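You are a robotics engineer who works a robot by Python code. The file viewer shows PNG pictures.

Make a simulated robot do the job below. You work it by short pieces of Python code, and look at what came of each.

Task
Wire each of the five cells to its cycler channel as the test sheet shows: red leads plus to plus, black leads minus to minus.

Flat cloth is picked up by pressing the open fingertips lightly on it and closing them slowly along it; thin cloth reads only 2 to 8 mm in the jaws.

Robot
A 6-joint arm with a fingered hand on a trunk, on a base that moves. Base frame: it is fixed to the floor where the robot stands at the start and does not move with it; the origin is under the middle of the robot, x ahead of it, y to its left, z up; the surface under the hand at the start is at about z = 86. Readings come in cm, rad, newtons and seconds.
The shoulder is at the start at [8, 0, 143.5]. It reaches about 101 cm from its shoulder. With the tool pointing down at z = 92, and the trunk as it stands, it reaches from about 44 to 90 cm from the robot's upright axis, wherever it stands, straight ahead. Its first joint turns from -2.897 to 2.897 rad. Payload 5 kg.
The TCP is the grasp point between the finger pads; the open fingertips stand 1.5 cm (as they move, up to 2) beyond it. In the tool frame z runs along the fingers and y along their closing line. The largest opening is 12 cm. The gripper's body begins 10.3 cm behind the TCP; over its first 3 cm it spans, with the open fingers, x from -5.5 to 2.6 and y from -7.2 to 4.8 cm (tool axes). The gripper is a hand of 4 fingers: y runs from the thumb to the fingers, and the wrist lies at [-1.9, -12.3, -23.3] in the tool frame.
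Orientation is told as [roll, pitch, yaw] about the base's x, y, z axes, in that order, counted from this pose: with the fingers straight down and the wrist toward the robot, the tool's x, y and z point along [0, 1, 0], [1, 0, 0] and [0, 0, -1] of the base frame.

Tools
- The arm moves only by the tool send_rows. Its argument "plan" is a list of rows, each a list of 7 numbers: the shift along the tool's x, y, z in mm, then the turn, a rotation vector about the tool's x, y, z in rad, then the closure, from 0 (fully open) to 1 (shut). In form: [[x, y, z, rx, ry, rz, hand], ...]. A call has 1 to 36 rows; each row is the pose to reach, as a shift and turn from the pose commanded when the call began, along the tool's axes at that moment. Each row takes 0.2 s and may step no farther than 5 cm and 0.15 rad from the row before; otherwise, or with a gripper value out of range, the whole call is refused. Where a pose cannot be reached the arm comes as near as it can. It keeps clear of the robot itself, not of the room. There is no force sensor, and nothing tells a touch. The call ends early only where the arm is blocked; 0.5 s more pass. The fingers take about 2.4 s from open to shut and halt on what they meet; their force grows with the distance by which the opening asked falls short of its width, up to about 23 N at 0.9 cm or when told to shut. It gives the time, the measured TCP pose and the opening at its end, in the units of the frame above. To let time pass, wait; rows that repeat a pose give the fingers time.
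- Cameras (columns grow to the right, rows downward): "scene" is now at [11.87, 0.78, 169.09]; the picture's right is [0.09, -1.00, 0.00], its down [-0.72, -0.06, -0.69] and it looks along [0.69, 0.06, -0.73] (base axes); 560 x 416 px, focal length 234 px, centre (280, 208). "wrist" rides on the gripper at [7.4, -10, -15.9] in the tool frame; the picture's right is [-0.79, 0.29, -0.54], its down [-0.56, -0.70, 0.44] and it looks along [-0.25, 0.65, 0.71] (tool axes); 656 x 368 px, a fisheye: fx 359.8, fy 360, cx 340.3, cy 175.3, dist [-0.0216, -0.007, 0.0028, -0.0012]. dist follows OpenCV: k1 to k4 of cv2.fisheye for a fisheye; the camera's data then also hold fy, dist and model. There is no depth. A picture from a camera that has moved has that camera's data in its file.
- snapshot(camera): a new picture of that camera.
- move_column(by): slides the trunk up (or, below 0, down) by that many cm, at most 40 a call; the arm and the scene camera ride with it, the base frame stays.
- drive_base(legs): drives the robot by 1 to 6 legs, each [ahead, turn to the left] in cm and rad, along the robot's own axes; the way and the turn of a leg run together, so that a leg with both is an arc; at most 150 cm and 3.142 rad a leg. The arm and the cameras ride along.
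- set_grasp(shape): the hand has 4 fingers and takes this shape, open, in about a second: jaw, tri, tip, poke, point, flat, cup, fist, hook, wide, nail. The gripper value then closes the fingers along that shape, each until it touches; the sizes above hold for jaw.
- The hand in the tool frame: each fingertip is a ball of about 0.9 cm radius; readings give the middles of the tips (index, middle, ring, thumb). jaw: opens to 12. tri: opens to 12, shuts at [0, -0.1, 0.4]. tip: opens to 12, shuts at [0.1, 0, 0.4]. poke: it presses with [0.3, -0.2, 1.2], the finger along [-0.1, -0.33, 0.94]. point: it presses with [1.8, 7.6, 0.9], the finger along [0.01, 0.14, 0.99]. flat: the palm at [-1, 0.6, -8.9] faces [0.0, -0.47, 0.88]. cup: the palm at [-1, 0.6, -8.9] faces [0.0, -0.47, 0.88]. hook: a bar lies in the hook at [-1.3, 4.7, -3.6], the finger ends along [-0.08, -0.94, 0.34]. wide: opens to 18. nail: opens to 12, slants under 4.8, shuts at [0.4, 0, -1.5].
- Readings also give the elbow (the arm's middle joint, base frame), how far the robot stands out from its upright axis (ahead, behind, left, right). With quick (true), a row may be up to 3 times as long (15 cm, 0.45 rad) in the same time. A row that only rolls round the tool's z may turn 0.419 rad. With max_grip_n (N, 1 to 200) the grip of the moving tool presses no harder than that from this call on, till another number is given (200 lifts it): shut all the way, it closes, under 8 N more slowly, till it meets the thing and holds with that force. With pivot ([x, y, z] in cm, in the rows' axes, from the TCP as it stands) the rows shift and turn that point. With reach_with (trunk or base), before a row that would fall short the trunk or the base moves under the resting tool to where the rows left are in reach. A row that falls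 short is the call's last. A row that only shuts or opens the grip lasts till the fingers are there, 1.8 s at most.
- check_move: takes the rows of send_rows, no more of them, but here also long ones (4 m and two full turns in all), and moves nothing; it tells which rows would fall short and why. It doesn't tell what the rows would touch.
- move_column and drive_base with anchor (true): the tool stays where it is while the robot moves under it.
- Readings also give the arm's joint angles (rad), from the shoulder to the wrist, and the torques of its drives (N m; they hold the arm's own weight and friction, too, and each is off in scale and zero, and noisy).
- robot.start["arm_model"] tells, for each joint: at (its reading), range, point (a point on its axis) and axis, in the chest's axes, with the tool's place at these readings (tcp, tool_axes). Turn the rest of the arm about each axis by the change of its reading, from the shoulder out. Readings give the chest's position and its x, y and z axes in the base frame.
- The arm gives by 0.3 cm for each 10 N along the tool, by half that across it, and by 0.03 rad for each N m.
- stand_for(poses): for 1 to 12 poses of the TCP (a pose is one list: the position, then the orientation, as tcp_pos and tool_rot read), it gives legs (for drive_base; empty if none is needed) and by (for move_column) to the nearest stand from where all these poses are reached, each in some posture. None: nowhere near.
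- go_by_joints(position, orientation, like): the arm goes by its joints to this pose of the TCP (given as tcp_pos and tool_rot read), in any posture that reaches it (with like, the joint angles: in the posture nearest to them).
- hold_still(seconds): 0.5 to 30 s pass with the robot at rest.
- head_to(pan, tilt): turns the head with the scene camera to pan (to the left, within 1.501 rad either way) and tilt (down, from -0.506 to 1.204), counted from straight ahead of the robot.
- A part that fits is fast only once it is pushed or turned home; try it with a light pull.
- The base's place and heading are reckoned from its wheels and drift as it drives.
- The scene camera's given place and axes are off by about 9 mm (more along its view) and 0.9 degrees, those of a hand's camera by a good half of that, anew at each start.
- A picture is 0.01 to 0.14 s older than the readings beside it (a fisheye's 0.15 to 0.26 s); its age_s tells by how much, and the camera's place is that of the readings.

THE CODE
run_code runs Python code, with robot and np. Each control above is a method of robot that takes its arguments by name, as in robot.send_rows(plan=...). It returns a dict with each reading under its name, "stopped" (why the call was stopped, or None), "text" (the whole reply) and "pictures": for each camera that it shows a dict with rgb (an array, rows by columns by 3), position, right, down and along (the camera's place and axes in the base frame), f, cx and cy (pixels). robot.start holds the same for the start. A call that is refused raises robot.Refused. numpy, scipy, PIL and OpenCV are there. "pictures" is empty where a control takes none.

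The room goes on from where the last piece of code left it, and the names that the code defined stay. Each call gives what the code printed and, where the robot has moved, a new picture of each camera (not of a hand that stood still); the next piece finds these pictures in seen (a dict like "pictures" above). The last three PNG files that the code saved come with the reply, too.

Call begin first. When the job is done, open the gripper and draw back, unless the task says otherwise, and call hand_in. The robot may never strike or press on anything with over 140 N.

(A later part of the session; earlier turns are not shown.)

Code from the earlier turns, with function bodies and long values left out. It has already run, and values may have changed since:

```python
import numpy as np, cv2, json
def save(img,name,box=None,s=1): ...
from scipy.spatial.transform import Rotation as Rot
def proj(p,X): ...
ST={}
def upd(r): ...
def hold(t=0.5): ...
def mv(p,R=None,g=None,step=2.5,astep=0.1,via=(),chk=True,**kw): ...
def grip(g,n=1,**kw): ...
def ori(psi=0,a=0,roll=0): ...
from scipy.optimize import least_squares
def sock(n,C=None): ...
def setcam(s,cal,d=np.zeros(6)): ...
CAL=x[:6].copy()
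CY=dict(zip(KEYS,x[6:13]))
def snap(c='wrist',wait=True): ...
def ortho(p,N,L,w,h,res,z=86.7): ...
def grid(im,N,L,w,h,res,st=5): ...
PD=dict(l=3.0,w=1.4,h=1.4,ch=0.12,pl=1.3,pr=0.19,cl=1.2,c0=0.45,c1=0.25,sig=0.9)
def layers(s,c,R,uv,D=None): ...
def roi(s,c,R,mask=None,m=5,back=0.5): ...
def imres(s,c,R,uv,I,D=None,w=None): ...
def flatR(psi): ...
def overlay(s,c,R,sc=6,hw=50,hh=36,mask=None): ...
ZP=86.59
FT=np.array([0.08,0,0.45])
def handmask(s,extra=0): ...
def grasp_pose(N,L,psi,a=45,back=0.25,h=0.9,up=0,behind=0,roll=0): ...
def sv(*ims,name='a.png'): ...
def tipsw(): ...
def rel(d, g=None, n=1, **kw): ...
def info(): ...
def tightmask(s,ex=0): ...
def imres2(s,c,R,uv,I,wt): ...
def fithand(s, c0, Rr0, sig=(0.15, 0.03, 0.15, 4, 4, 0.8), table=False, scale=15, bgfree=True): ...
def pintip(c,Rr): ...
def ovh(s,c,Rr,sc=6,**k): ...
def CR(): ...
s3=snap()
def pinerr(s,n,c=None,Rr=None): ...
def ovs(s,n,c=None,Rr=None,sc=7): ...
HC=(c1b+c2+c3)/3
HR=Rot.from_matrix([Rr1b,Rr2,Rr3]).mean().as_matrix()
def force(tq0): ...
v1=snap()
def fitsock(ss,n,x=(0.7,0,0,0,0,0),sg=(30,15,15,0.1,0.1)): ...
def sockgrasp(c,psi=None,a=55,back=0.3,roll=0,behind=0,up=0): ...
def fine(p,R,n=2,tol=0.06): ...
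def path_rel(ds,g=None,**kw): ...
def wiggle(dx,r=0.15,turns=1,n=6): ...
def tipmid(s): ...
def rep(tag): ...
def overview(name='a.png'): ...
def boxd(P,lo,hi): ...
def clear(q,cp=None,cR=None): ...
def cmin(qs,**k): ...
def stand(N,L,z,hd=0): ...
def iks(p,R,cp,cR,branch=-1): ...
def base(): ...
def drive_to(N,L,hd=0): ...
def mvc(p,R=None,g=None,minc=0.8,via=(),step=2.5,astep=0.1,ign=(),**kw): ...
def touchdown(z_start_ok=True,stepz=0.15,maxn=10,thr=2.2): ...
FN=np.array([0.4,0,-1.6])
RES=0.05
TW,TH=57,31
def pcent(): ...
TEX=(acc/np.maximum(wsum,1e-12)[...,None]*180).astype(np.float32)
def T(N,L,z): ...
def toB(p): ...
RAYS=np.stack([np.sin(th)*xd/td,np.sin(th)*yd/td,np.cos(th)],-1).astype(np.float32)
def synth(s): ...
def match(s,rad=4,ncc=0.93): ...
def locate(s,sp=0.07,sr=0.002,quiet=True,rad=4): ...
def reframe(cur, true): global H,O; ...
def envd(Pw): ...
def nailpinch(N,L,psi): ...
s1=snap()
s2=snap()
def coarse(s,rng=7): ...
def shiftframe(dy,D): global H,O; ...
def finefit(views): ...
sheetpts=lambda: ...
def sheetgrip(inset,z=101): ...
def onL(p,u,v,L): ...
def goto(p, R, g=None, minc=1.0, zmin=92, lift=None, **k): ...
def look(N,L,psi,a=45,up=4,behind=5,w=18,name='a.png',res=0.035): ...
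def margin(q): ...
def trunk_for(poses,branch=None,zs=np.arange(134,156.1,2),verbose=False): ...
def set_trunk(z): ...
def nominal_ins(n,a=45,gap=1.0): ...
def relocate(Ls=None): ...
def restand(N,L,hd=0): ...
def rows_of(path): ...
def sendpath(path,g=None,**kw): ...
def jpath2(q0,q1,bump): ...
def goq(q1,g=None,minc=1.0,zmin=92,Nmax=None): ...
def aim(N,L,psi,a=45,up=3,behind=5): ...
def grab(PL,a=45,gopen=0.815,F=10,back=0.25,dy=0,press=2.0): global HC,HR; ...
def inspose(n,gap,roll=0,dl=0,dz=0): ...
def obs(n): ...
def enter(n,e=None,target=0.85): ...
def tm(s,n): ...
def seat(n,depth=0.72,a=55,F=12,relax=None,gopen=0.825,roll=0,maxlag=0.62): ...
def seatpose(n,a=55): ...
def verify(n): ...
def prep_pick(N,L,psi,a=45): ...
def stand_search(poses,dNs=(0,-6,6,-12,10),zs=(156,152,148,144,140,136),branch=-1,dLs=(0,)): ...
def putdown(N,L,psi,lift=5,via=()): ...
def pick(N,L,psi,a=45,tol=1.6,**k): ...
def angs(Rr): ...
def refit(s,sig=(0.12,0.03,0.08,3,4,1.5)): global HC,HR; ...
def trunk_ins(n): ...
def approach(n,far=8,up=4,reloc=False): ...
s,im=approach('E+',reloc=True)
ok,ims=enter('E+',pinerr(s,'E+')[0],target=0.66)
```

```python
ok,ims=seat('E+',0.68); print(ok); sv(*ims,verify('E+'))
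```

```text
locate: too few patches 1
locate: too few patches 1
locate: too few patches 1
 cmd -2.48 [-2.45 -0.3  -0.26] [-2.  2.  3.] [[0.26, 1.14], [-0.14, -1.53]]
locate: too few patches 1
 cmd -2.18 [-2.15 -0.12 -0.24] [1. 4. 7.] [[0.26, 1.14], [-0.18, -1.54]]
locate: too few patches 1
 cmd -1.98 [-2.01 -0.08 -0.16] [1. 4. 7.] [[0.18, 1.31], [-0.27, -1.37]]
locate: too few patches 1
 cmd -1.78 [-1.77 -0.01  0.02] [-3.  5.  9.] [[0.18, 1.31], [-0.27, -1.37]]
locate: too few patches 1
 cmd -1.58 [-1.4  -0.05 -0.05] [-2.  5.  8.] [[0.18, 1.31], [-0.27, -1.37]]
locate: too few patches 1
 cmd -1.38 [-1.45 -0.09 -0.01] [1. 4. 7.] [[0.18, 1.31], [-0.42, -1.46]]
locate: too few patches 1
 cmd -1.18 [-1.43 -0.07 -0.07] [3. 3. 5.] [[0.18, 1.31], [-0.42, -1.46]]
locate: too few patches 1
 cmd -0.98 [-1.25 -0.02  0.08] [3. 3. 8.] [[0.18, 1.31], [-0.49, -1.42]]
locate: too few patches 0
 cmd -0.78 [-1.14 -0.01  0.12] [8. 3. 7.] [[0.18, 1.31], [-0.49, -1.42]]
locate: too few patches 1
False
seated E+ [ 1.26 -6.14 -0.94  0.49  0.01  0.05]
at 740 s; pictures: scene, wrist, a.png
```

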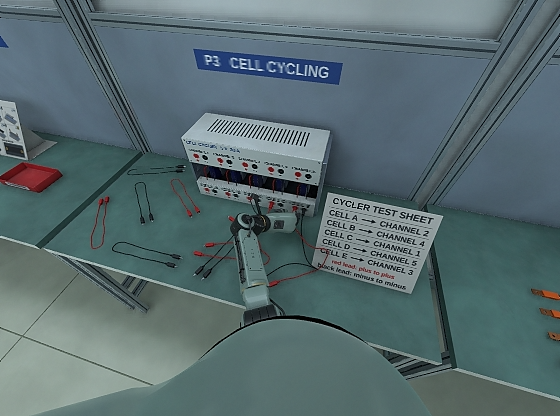

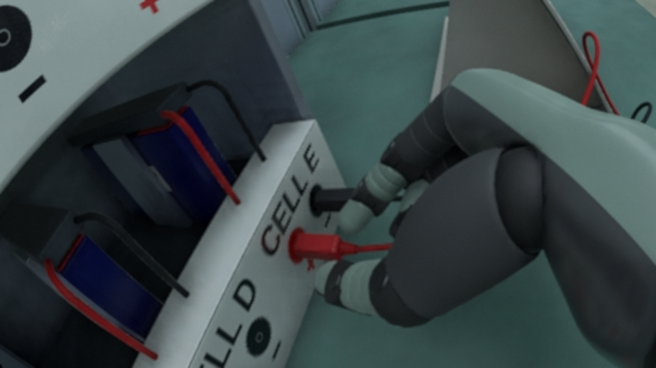

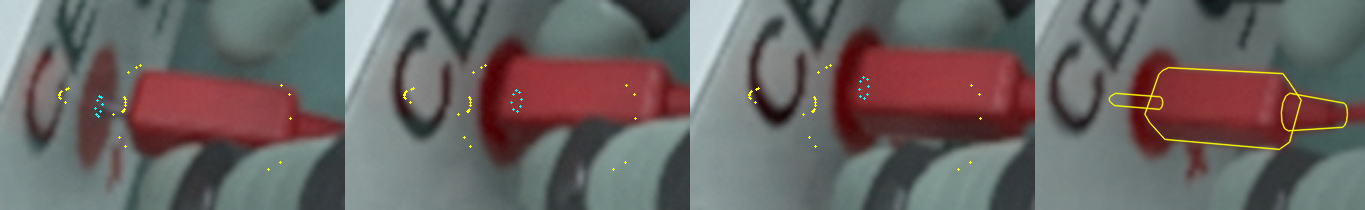

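```python
import inspect
def synth(s):
    M=CR().T@np.array([s['right'],s['down'],s['along']]).T; o=CR().T@(s['position']-pcent()); D=RAYS@M.T.astype(np.float32)
    t=np.where(D[...,0]>1e-3,-o[0]/np.maximum(D[...,0],1e-3),1e4)
    tx=((TW/2-(o[1]+t*D[...,1]))/RES).astype(np.float32); ty=((TH/2-(o[2]+t*D[...,2]))/RES).astype(np.float32)
    im=cv2.remap(TEX,tx,ty,cv2.INTER_LINEAR); im=cv2.resize(im,(656,368),interpolation=cv2.INTER_AREA)
    return cv2.GaussianBlur(im,(0,0),0.95 if o[0]>-12 else 0.7),cv2.resize(tx,(656,368),interpolation=cv2.INTER_AREA),cv2.resize(ty,(656,368),interpolation=cv2.INTER_AREA)
def locate(s,sp=0.07,sr=0.002,quiet=True,rad=5):
    setcam(s,CAL); d=np.zeros(6); M=[]
    for it in range(2):
        M=match(s,rad if it==0 else 2,0.88)
        if len(M)<2: setcam(s,CAL); print('(few patches)',end=''); return 0
        X=np.array([m[0] for m in M]); U=np.array([m[1] for m in M]); W=np.array([m[2] for m in M])
        def f(d):
            setcam(s,CAL,d); return np.r_[d[:3]/sp,d[3:]/sr,(np.einsum('nij,nj->ni',W,proj(s,X)-U)/0.25).ravel()]
        so=least_squares(f,d,loss='soft_l1',x_scale=[.1]*3+[.003]*3); d=so.x; f(d)
    s['d']=d
    if not quiet: print('loc',len(M),(CR().T@d[:3]).round(2),(d[3:]*1000).round(1),'rms',(np.sqrt(np.mean(so.fun[6:]**2))*0.25).round(2))
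    return len(M)
locate(s,quiet=False); locate(snap(),quiet=False)
mvc(T(86,-29,98),ori(5,50)); V=[snap()]; goto(T(78,-20,103),ori(35,55)); V.append(snap()); finefit(V)
goto(T(66,-12,102),ori(120,40)); set_trunk(prep_pick(58.5,-7.3,167)); s=look(59,-6,167,up=7,name=None)
save(grid(ortho(s,62,-10,36,24,0.04,86.5),62,-10,36,24,0.04,2),'a.png')
```

```text
loc 7 [-0.06  0.01  0.04] [ 0.8  2.1 -2.6] rms 0.12
loc 5 [-0.02 -0.08  0.13] [-0.1  0.5 -0.4] rms 0.08
[15, 46] [-0.068  0.053  0.008  0.004] 0.2
[14, 42] [ 0.001 -0.001  0.006  0.   ] 0.14
[15, 43] [ 0.002 -0.001  0.007 -0.   ] 0.14
base [ 1.874e+01 -4.533e+01  3.000e-02]
pick margin 0.31 152.0
at 754 s; pictures: scene, wrist, a.png
```

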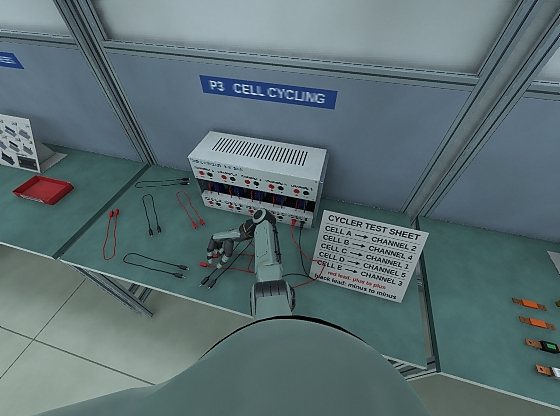

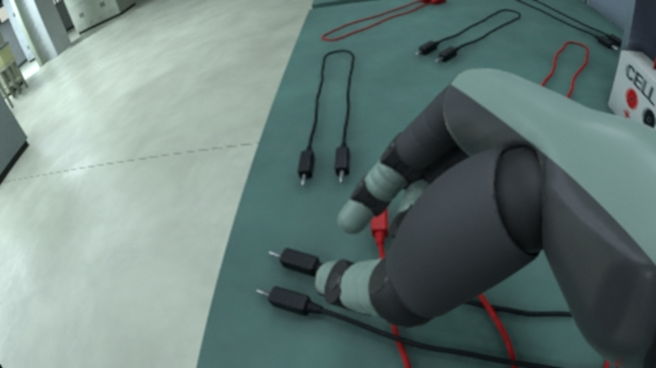

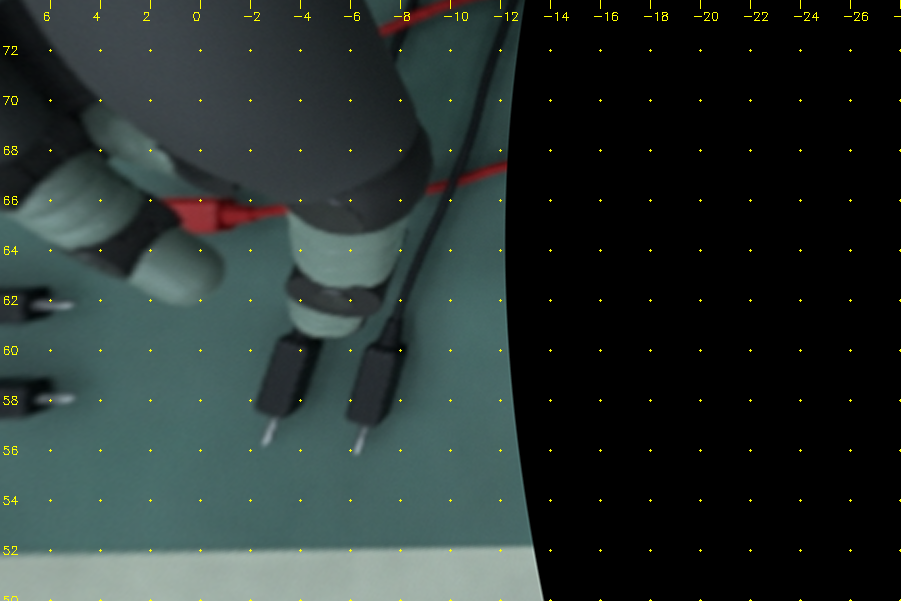

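```python
if pick(58.6,-7.0,165):
    rel([0,0,8],n=5)
    goto(T(68,-14,102),ori(120,38),step=1.5); goto(T(80,-22,101),ori(50,35),step=1.5); trunk_ins('D-')
    s,im=approach('D-'); sv(im,ovs(s,'D-',sc=5),name='b.png')
```

```text
fit [ 58.73  -7.19 163.47] 5.6
down 6 1.7 [87.21 87.24]
gap 0.27 0.16 tips [[0.26, 1.26, 0.58], [-0.03, -1.62, 0.35]]
d1 [ 0.09  0.22 -0.05  1.18 -0.26  3.58] d2 [-0.06  0.02 -0.05 -0.79  0.7   1.9 ] res 6.2 6.2 c [-0.3  -0.18  1.08] tip [ 1.69 -0.45  3.11]
at 766 s; pictures: scene, wrist, a.png
```

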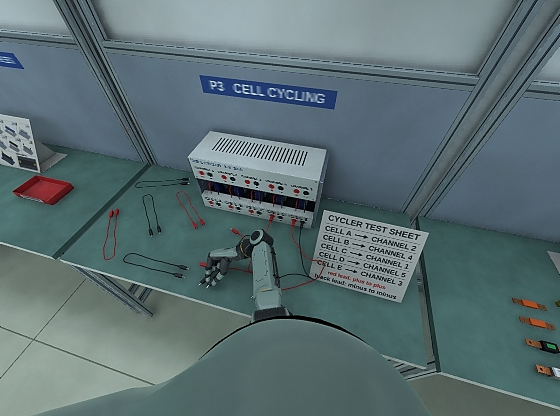

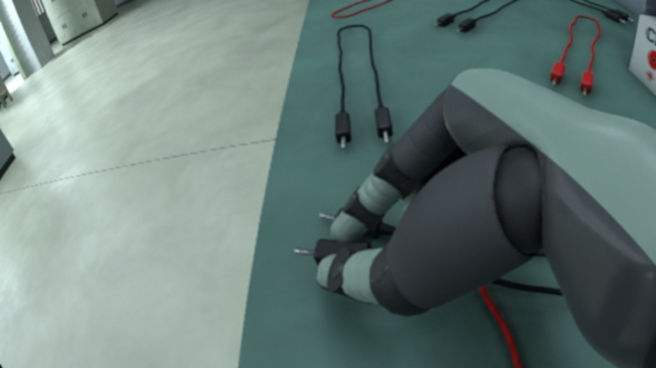

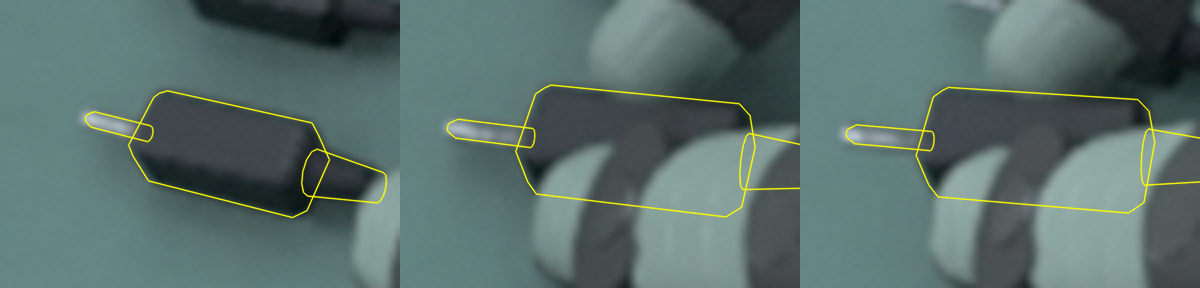

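```python
def tipgap(): t=np.array(ST['r']['fingertips']); return t[0,1]-t[3,1]
def approach(n,far=8,up=4,reloc=False,roll=0):
    goto(*inspose(n,far,dz=up,roll=roll),step=1.8); s=snap(); V=[s]
    if tipgap()<2.3: raise RuntimeError('plug lost')
    refit(s)
    if reloc: finefit(V)
    mvc(*inspose(n,3.0,dz=0.3,roll=roll),step=1.0); s=snap(); refit(s); im=ovh(s,HC,HR,4)
    if reloc: finefit(V+[s])
    mvc(*inspose(n,1.0,roll=roll),step=0.7); s=snap(); locate(s,quiet=False); e,ang=pinerr(s,n); print('err',e.round(2),ang.round(1),s['tips'][[0,3]].tolist())
    return s,im
rel([0,0,8],n=5)
goto(T(68,-14,102),ori(120,38),step=1.5); goto(T(80,-22,101),ori(50,35),step=1.5); trunk_ins('D-')
s,im=approach('D-',roll=6); sv(im,ovs(s,'D-',sc=5),name='b.png')
```

```text
ins margin 0.3 138.0
refit [ 4.4 46.1] c [-0.35 -0.16  1.17] tip [ 1.63 -0.38  3.23] res 4.4 gap 0.06
refit [ 4.1 47. ] c [-0.35 -0.17  1.17] tip [ 1.6  -0.37  3.26] res 3.8 gap 0.06
loc 4 [-0.03 -0.01  0.08] [0.2 0.1 0.1] rms 0.06
err [-0.97 -0.    0.19] [ 0.5 -0. ] [[0.2, 1.21, 0.64], [-0.06, -1.75, 0.5]]
at 783 s; pictures: scene, wrist, b.png
```

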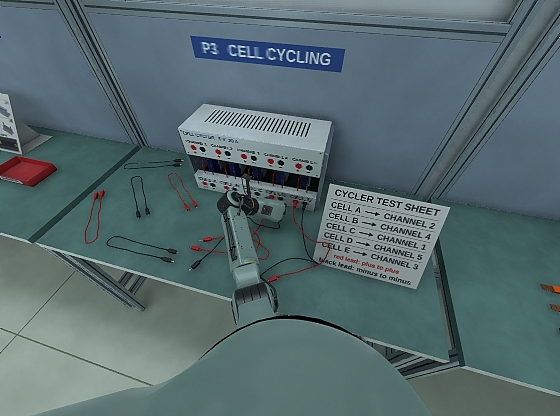

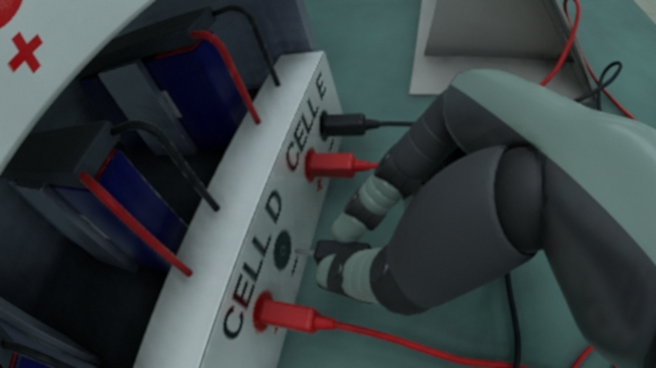

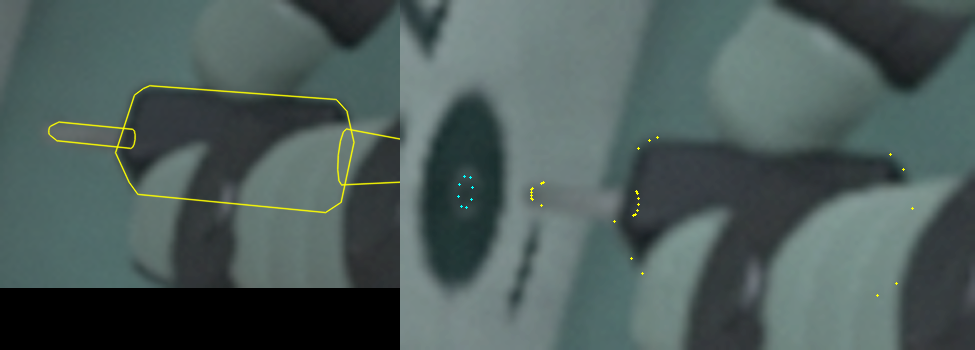

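```python
def enter(n,e=None,target=0.64,bias=(0,0)):
    b=np.array([0,*bias])
    if e is None: s,e=obs(n)
    e=e-b; path_rel([[-0.45-e[0],-e[1]*0.7,-e[2]*0.7]])
    for i in range(2):
        s,e=obs(n); e=e-b
        if np.hypot(e[1],e[2])<0.08: break
        path_rel([[0,-e[1]*0.7,-e[2]*0.7]])
    print('pre',e.round(2))
    ims=[ovs(s,n,sc=3)]; cmd=e[0]; tq=np.array(ST['r']['joint torques']); ok=False
    for i in range(6):
        dx=0.3 if cmd<0.3 else 0.25
        if cmd<-0.2: dx=0.05-cmd; path_rel([[dx/2,0,0],[dx,0,0]])
        else: wiggle(dx,r=0.1 if cmd<0.3 else 0.12)
        cmd+=dx; s,e=obs(n); print('cmd %.2f'%cmd,e.round(2),force(tq).round(0),round(tipgap(),2))
        if e[0]>=target: ok=True; break
        if cmd-e[0]>0.42 or tipgap()<2.45 or cmd>1.0: ok=e[0]>0.5; break
    ims.append(ovs(s,n,sc=3)); ST['lag']=cmd-e[0]; ST['depth']=e[0]
    return ok,ims
ok,ims=enter('D-',pinerr(s,'D-')[0],bias=(-0.03,0.02)); print(ok); s=snap(); locate(s); sv(ims[0],ovs(s,'D-',sc=6))
```

```text
pre [-0.38 -0.   -0.  ]
cmd 0.05 [ 0.07 -0.   -0.01] [ 2. -1. -1.] 2.96
cmd 0.35 [ 0.3  -0.07 -0.06] [1. 1. 0.] 2.8
cmd 0.60 [ 0.48 -0.14  0.01] [ 3.  1. -0.] 2.8
cmd 0.85 [ 0.76 -0.06  0.01] [ 4.  1. -1.] 2.67
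True
at 797 s; pictures: scene, wrist, a.png
```

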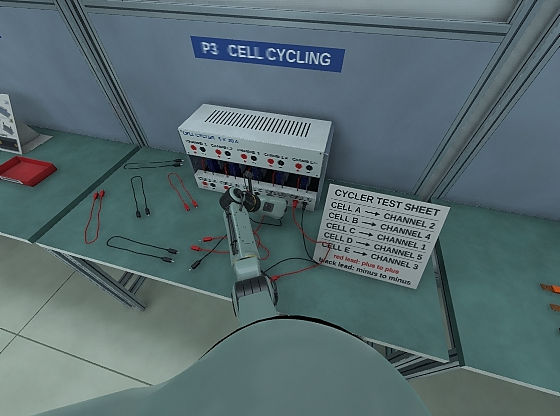

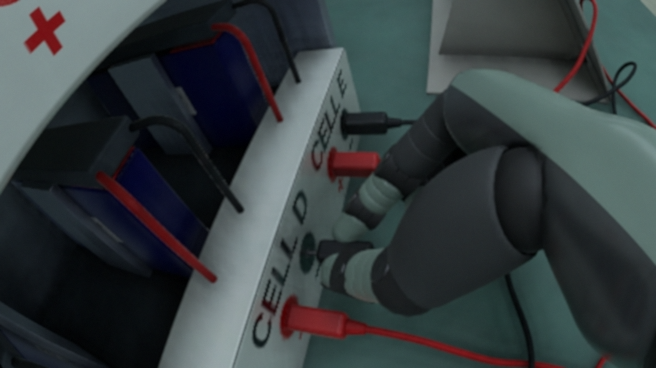

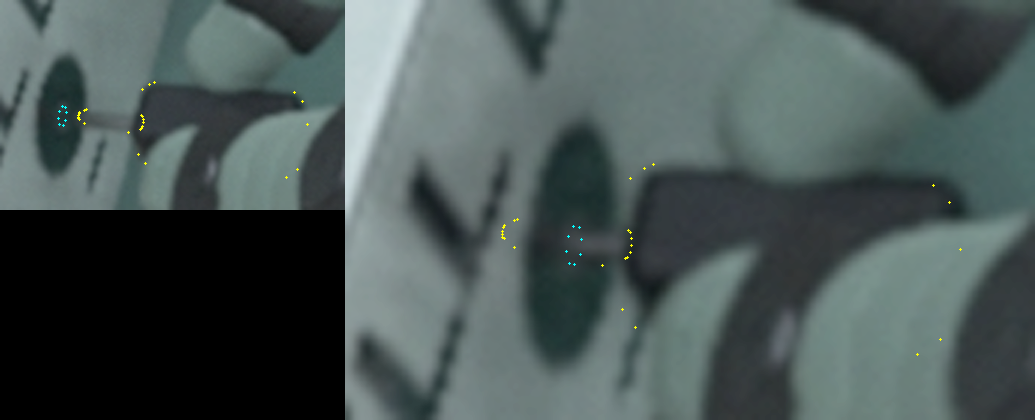

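```python
def seat(n,depth=0.68,a=52,F=12,relax=None,gopen=0.83,roll=0,maxlag=0.65):
    relax=max(ST.get('lag',0),0) if relax is None else relax
    if relax>0.05: path_rel([[-relax,0,0]])
    ST['lag']=0
    grip(gopen,2); s=snap(); locate(s); ims=[ovs(s,n,sc=3)]; tq=np.array(ST['r']['joint torques'])
    tgt=np.array([depth-PD['pl']-PD['l']/2-0.35,0,-0.03])
    R=ori(np.degrees(CY['yaw']),a,roll); P=sock(n)+CR()@tgt-R@FT
    mv(P,R,step=0.5,astep=0.06)
    for i in range(2):
        s=snap(); locate(s); e=CR().T@(P-s['p'])
        if np.hypot(e[1],e[2])<0.12: break
        path_rel([e*0.7])
    t0=CR().T@(s['p']+s['R']@FT-sock(n)); print('regrip at',t0.round(2),force(tq).round(0)); tq=np.array(ST['r']['joint torques'])
    grip(1.0,3,max_grip_n=F)
    if tipgap()<2.2: print('no plug in the pinch',tipgap()); return False,ims
    path_rel([[0,-t0[1]*0.5,0.05-t0[2]]]); cmd=t0[0]; prev=[]; ok=False; log=[]
    for i in range(10):
        dx=0.3 if i<2 else 0.2
        if prev and cmd-prev[-1]>maxlag: dx=0.0
        wiggle(dx,r=0.15); cmd+=dx; s=snap(); locate(s); t=CR().T@(s['p']+s['R']@FT-sock(n)); prev.append(t[0])
        log.append(f"{t[0]:.2f}/{cmd-t[0]:.2f}/{force(tq)[0]:.0f}N")
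        if np.hypot(t[1],t[2]-0.03)>0.14: path_rel([[0,-t[1]*0.6,(0.03-t[2])*0.6]])
        adv=t[0]-t0[0]-(1.29-depth)
        if adv>0.15 and cmd-t[0]>0.45 and len(prev)>1 and prev[-1]-prev[-2]<0.1 or adv>0.7: ok=True; break
        if abs(s['tips'][0,0]-s['tips'][3,0])>0.9: print('shear'); break
    print(' '.join(log),t.round(2),s['tips'][[0,3],:2].tolist())
    ims.append(ovs(s,n,sc=3))
    path_rel([[-(cmd-t[0])+0.05,0,0]]); grip(gopen,2); s=snap(); locate(s); ims.append(ovs(s,n,sc=3))
    return ok,ims
ok,ims=seat('D-',roll=12); print(ok); sv(*ims,verify('D-'))
```

```text
(few patches)regrip at [-2.52 -0.11 -0.13] [ 1.  0. -1.]
(few patches)-2.40/0.18/3N -2.27/0.35/8N -2.10/0.38/10N -1.80/0.28/8N -1.70/0.38/10N -1.71/0.59/11N [-1.71  0.1   0.24] [[0.21, 1.38], [-0.23, -1.27]]
(few patches)True
seated D- [ 0.8   8.69 -3.66  0.96  0.36  0.98]
at 823 s; pictures: scene, wrist, a.png
```

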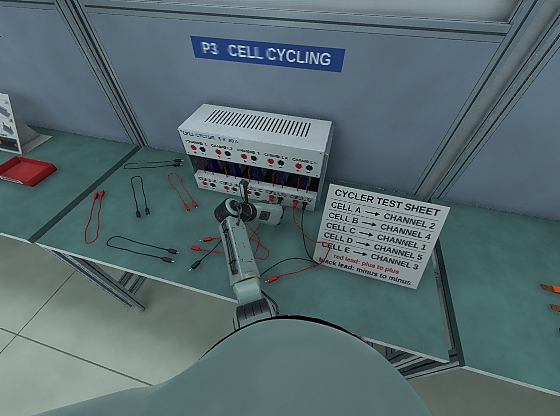

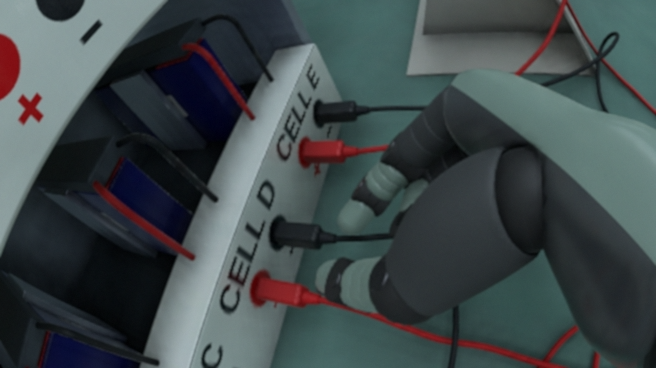

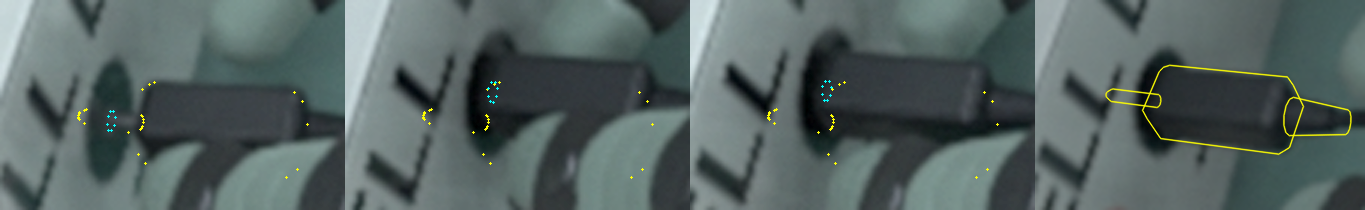

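```python
def fitsock(ss,n,x=(1.2,0,-1,0),sg=(12,1.5,1.5)):
    def pose(x):
        R=CR()@Rot.from_rotvec(np.radians(x[1:4])).as_matrix(); return sock(n)+R[:,0]*(x[0]-PD['pl']-PD['l']/2),R
    x=np.array(x[:4],float)
    for m in (7,4):
        c,R=pose(x); dat=[]
        for s in ss:
            uv,I=roi(s,c,R,handmask(s),m=m); k=(uv-proj(s,c+R[:,0]*(PD['l']/2-0.6))[0])@(proj(s,c)[0]-proj(s,c+R[:,0])[0])>0; dat.append((s,uv[k],I[k]))
        so=least_squares(lambda x:np.concatenate([imres(s,*pose(x),uv,I).ravel()/15 for s,uv,I in dat]+[np.repeat(x[1:]/sg[:3],25)/5]),x,x_scale=[.1,3,3,3],loss='soft_l1',max_nfev=15); x=so.x
    return x,pose(x)
def verify(n):
    path_rel([[-0.3,0,0.8],[-1.5,0,1.8],[-3,0.3,2.0],[-4,1.3,2.0]]); s=snap(); locate(s)
    x,(c,R)=fitsock([s],n); print('seated',n,x.round(2)); return overlay(s,c,R,3,55,35)
s=snap(); locate(s)
for n in ('D+','D-','E+','E-'): print(n,fitsock([s],n)[0].round(2))
goto(T(80,-22,102),ori(10,45)); goto(T(62,-22,106),ori(20,25)); s=snap()
save(grid(ortho(s,73,-18,56,46,0.055,86.4),73,-18,56,46,0.055,5),'b.png')
goto(T(64,-72,112),ori(90,15)); S=overview()
```

```text
D+ [ 1.33 -7.85 -4.03  0.57]
D- [ 1.23  8.07 -0.66  0.22]
E+ [ 1.28 -8.02 -1.82  2.32]
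E- [ 1.24  5.63 -0.44  1.67]
Traceback (most recent call last):
  File "code90", line 17, in <module>
    goto(T(80,-22,102),ori(10,45)); goto(T(62,-22,106),ori(20,25)); s=snap()
                                    ~~~~^^^^^^^^^^^^^^^^^^^^^^^^^^
  File "code63", line 12, in goto
    if q is None: raise RuntimeError('no ik; '+msg)
                  ^^^^^^^^^^^^^^^^^^^^^^^^^^^^^^^^^
RuntimeError: no ik; path bad err 11.72 jump 0.08 q [-0.98  0.28  0.    2.29 -1.16 -2.01  1.45]
at 826 s; pictures: scene, wrist
```

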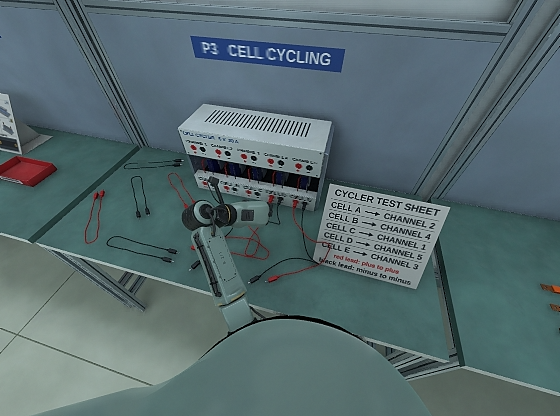

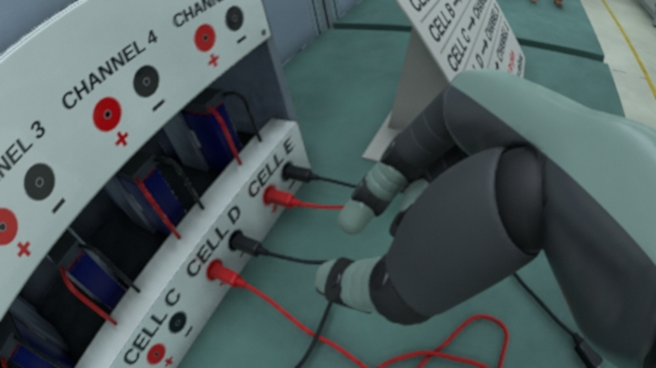

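```python
set_trunk(148)
goto(T(70,-24,106),ori(85,20)); s=snap(); locate(s)
save(grid(ortho(s,74,-12,48,44,0.055,86.4),74,-12,48,44,0.055,5),'b.png')
goto(T(62,-72,116),ori(80,15,-10)); S=overview()
```

```text
at 836 s; pictures: scene, wrist, b.png, a.png
```

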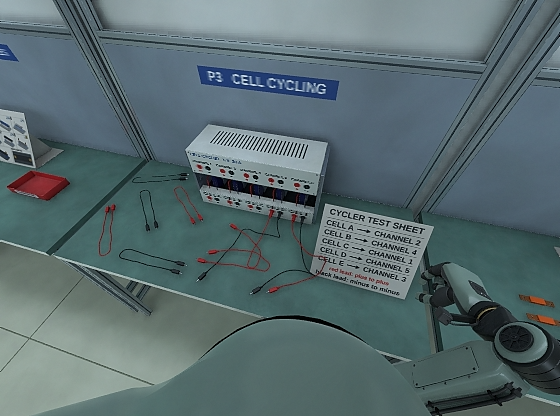

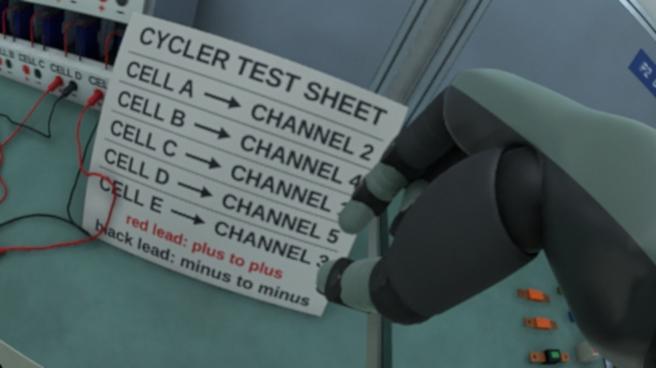

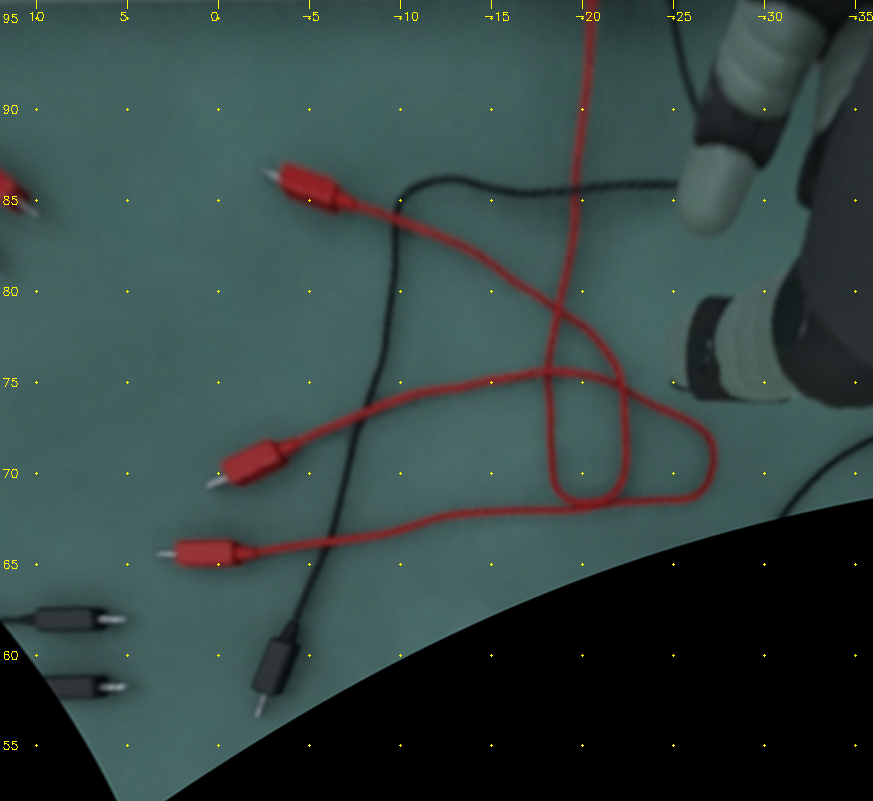

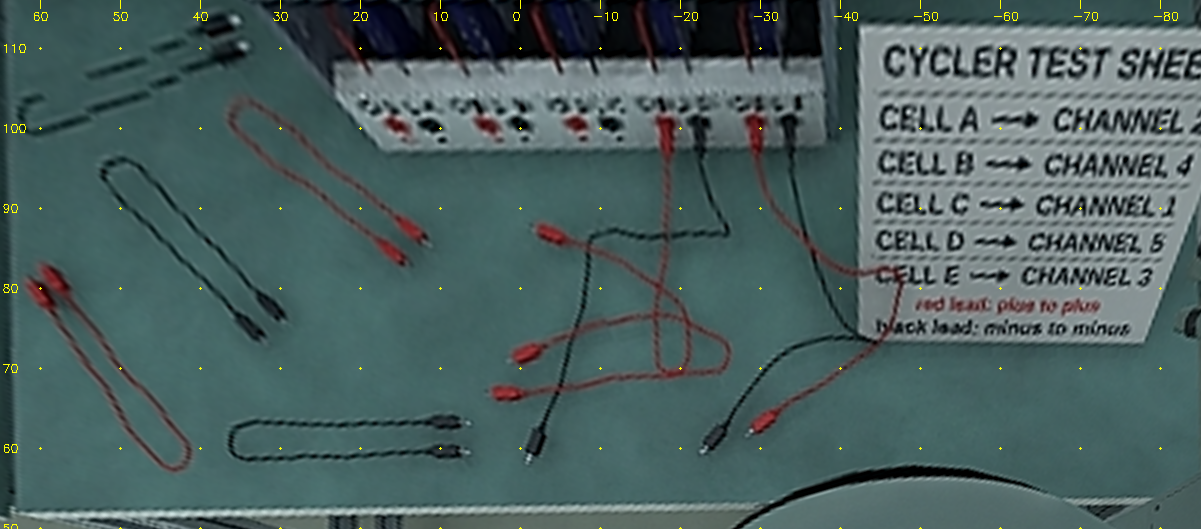

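```python
goto(T(66,-30,102),ori(100,25)); mvc(T(70,-27,91),ori(95,20)); s=snap()
im=ortho(s,73.5,-20.5,16,18,0.022,86.3).astype(float); im=np.clip((im-20)*1.7,0,255).astype(np.uint8)
save(grid(im,73.5,-20.5,16,18,0.022,2),'a.png')
```

```text
at 842 s; pictures: scene, wrist, a.png
```

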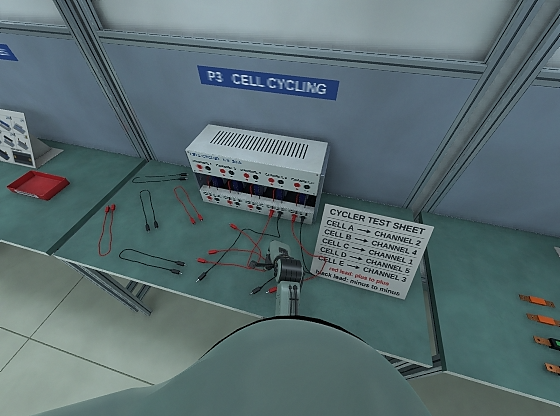

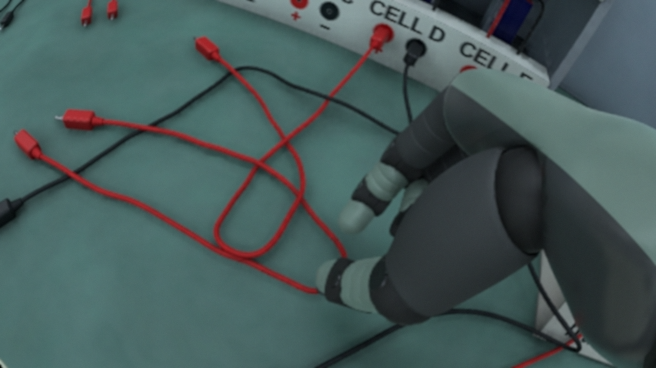

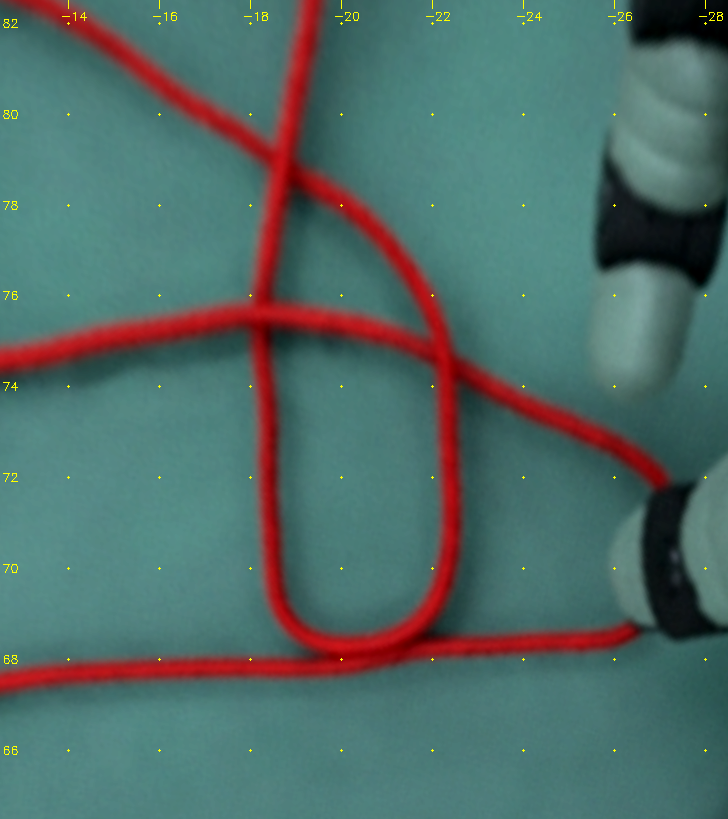

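```python
def pick(N,L,psi,a=45,tol=1.6,**k):
    PL,s=aim(N,L,psi,a); im=overlay(s,T(PL[0],PL[1],ZP),flatR(PL[2]),4)
    if np.abs(PL-[N,L,psi]).dot([1,1,0.07])>tol:
        print('fit far from guess'); sv(im,grid(ortho(s,N,L,14,14,0.035,86.8),N,L,14,14,0.035,2)); return False
    sv(im,*grab(PL,a,**k)); return tipgap()>2.4
rel([0,0,8],n=4); set_trunk(prep_pick(85.7,-5,68))
if pick(85.7,-5,68):
    rel([0,0,6],n=4); goto(T(82,-18,100),ori(45,42),step=1.2); goto(T(82,-30,106),ori(15,45),step=1.2); hold(1); S=overview('b.png')
```

```text
pick margin 0.35 148.0
fit [85.47 -5.08 69.84] 5.6
down 4 6.1 [87.37 87.43]
gap 1.13 1.13 tips [[0.25, 1.39, 0.51], [-0.02, -1.45, 0.31]]
d1 [-0.12  0.06  0.   -3.8   0.07  3.77] d2 [ 0.02 -0.01 -0.04 -1.1   0.02 -0.62] res 7.1 6.5 c [-0.14  0.01  1.21] tip [ 1.86 -0.14  3.24]
at 865 s; pictures: scene, wrist, a.png, b.png
```

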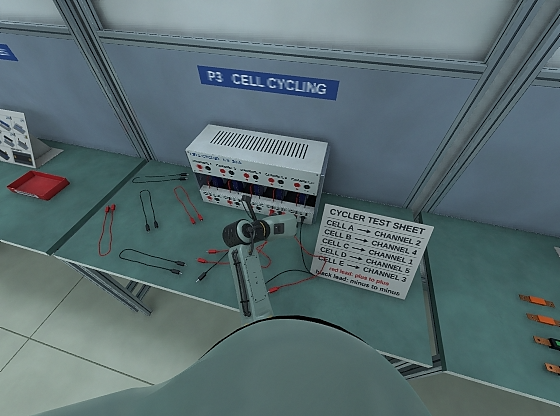

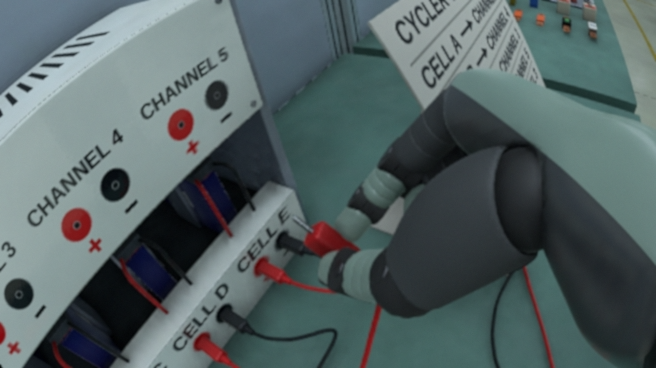

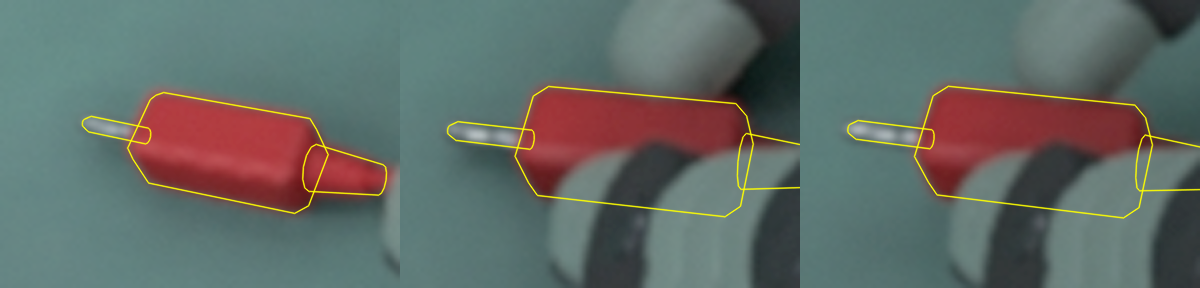

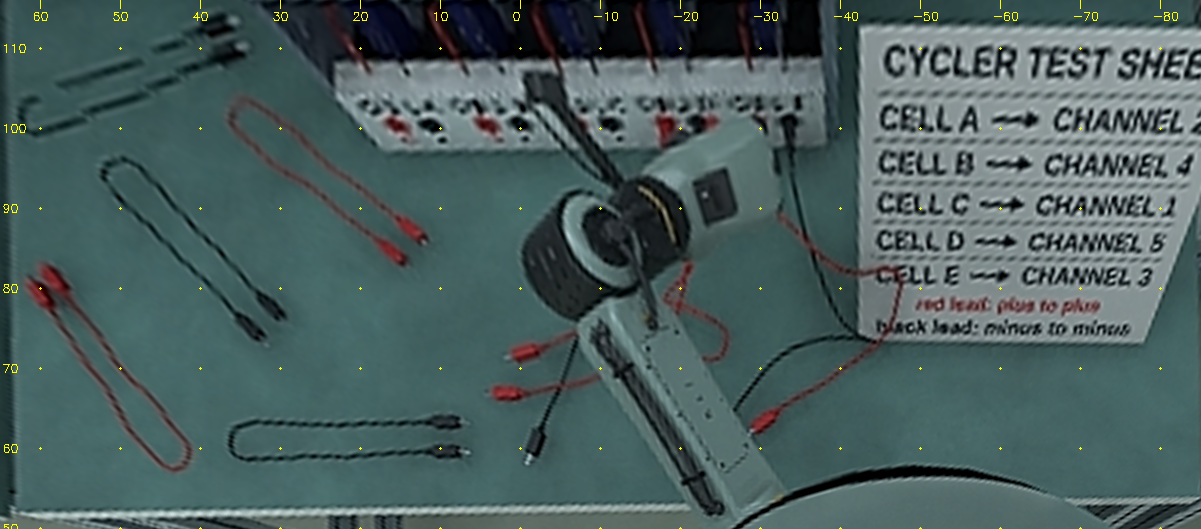

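```python
def pitchsearch(s):
    best=[]
    f=np.array([0.08,0,0.45])
    for dp in range(-70,21,10):
        Q=Rot.from_rotvec([0,-np.radians(dp),0]).as_matrix()
        c,Rr,d,e=fithand(s,f+Q@(HC-f),Q@HR,sig=(0.2,0.03,0.2,4,6,2)); best.append((e,dp,c,Rr))
    best.sort(key=lambda b:b[0]); print([(round(b[0],1),angs(b[3]).tolist()) for b in best[:4]]); return best[0][2:]
s=snap(); c,Rr=pitchsearch(s); a1=ovh(s,c,Rr,4)
hold(8); s=snap(); c2,Rr2,d,e=fithand(s,c,Rr,sig=(0.2,0.03,0.2,4,6,2)); print(angs(Rr),angs(Rr2),c2.round(2),s['tips'][[0,3]].tolist())
S=snap('scene'); sv(a1,ovh(s,c2,Rr2,4),cv2.resize(S['rgb'][200:300,190:320],None,fx=4,fy=4,interpolation=cv2.INTER_CUBIC))
```

```text
[(np.float64(7.1), [5.7, 49.2]), (np.float64(7.4), [4.7, 37.0]), (np.float64(10.0), [0.4, -28.3]), (np.float64(10.2), [4.0, -18.7])]
[ 5.7 49.2] [14.2 34.7] [-1.   -0.    1.81] [[0.31, 1.48, 0.47], [0.0, -1.46, 0.25]]
at 881 s; pictures: scene, wrist, a.png
```

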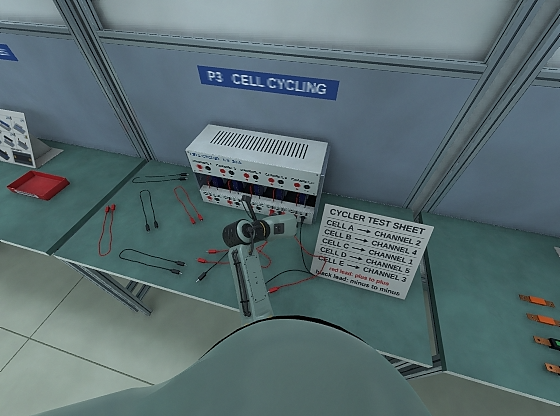

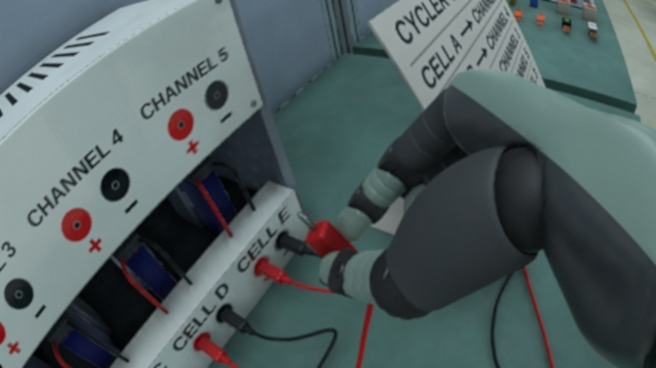

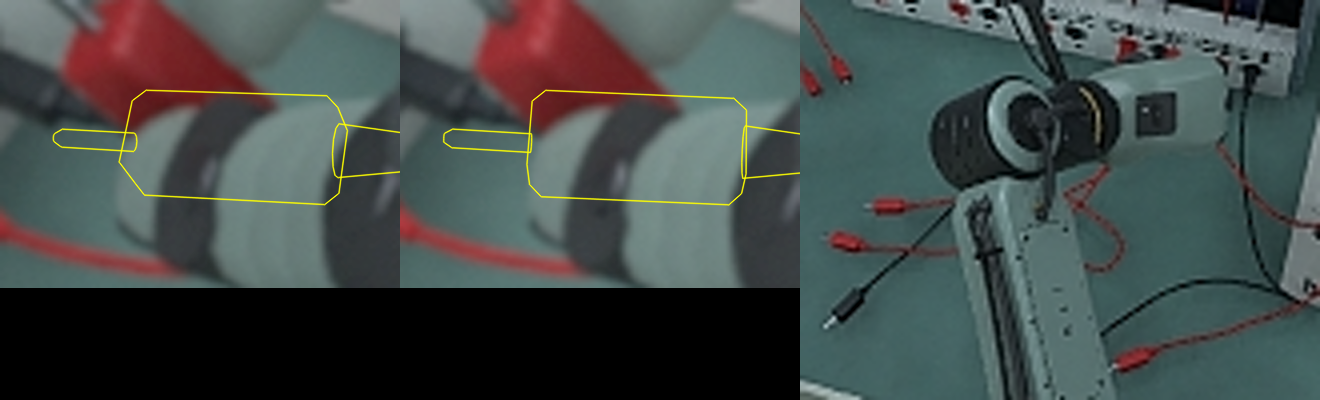

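```python
p,R=grasp_pose(86,-4,70,45)
goto(T(79,-19,100),ori(45,45),step=1.2); goto(T(81,-14,93),ori(62,45),step=1.2)
mvc(p+[0,0,1.2],R,via=[(T(83,-10,90.5),ori(68,45))],step=0.8); s=snap(); a=s['rgb'][170:310,240:440]
mv(p+[0,0,0.55],R,step=0.3); s=snap(); b=s['rgb'][170:310,240:440]
save(np.hstack([a,b]),'a.png',None,2.5)
```

```text
at 892 s; pictures: scene, wrist, a.png
```

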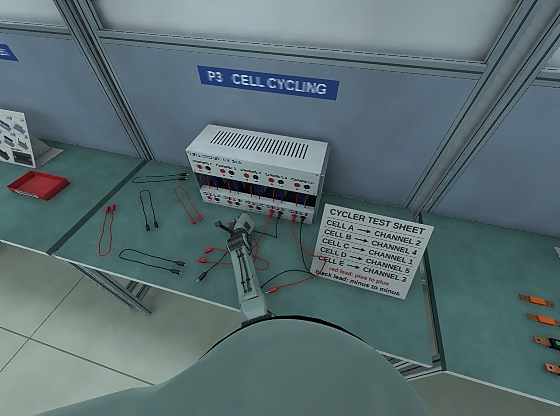

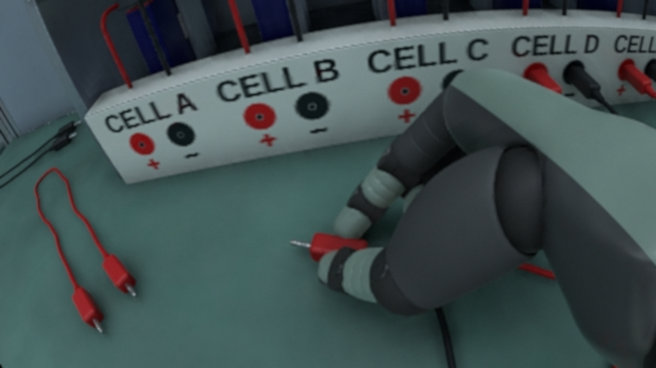

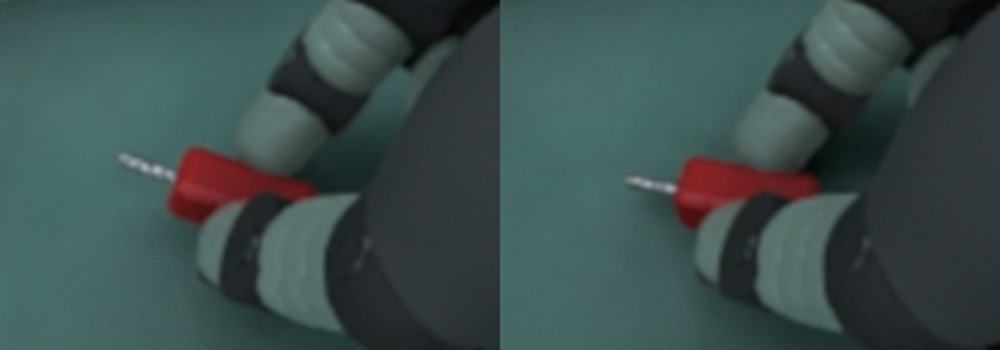

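```python
grip(0.8,2); rel([0,0,8],n=5); goto(T(70,-26,102),ori(90,20)); s=snap(); locate(s)
save(grid(ortho(s,76,-14,40,34,0.045,86.4),76,-14,40,34,0.045,5),'a.png')
```

```text
at 898 s; pictures: scene, wrist, a.png
```

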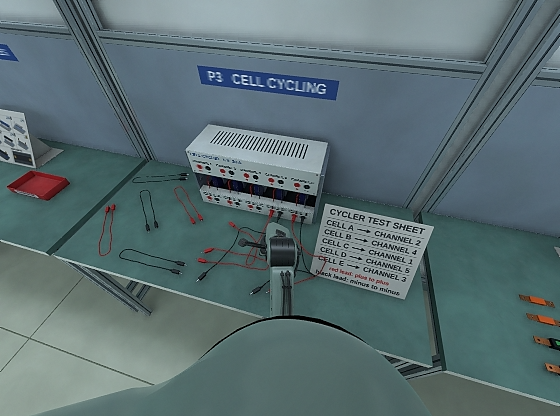

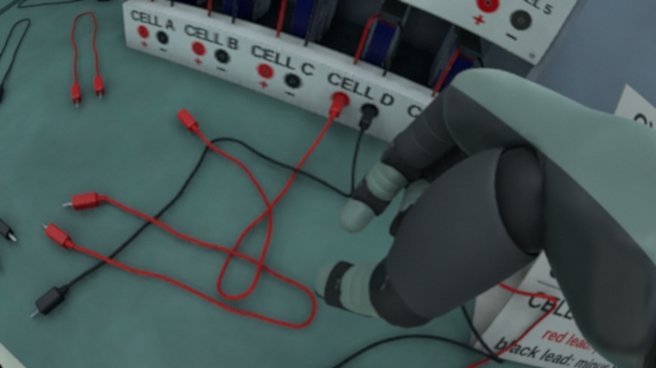

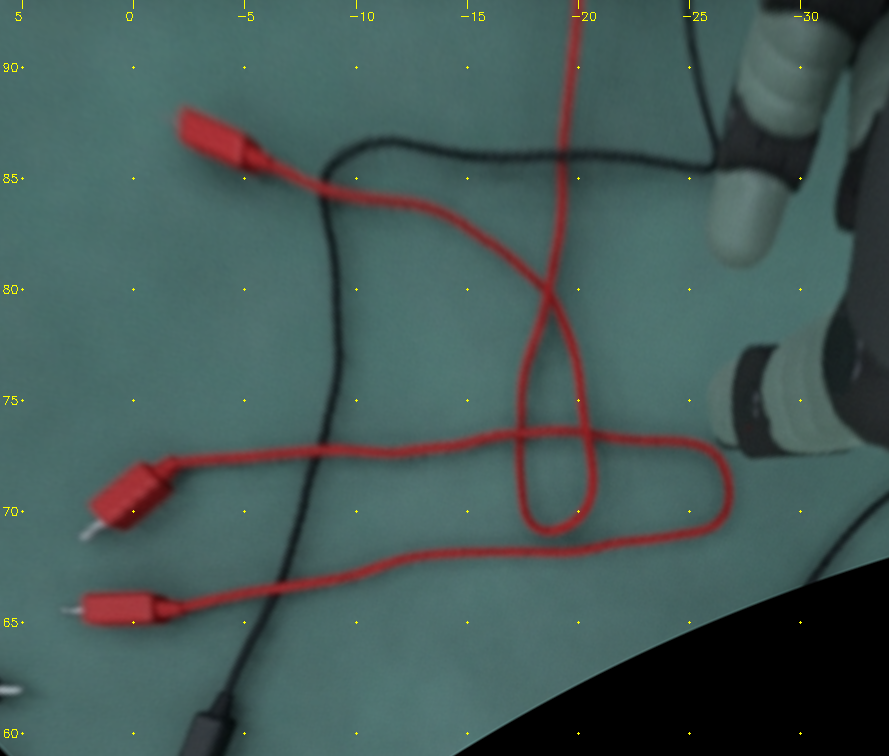

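```python
def nailpose(N,L,psi,z=87.0,a=0,roll=0): R=ori(psi,a,roll); return T(N,L,z)-R@FN,R
print(trunk_for([nailpose(71,-26.8,175),nailpose(71,-26.8,175,92)],verbose=True))
set_trunk(156)
goto(T(70,-29,95),ori(170,0)); upd(robot.set_grasp(shape='nail')); grip(0.86,2)
s=snap(); locate(s); save(grid(ortho(s,71,-24,12,12,0.03,86.2),71,-24,12,12,0.03,2),'b.png')
nailpinch(71,-26.8,175)
```

```text
134.0 0.05; 136.0 0.09; 138.0 0.13; 140.0 0.18; 142.0 0.22; 144.0 0.26; 146.0 0.31; 148.0 0.35; 150.0 0.35; 152.0 0.35; 154.0 0.35; 156.0 0.35; (np.float64(0.34963999999999995), np.float64(148.0))
(5, array([ 0.4, -0.8, -2.2]), array([86.93, 87.04]))
tcp [ 71.65 -26.75  88.36] tipz [89.74 89.85] tips [0.63, 0.62, -1.38] [0.27, -1.04, -1.5] gap 0.0 tq [-1.11, 13.45, 0.18, 13.13, 1.76, -0.09, -0.03] None
at 917 s; pictures: scene, wrist, b.png, a.png
```

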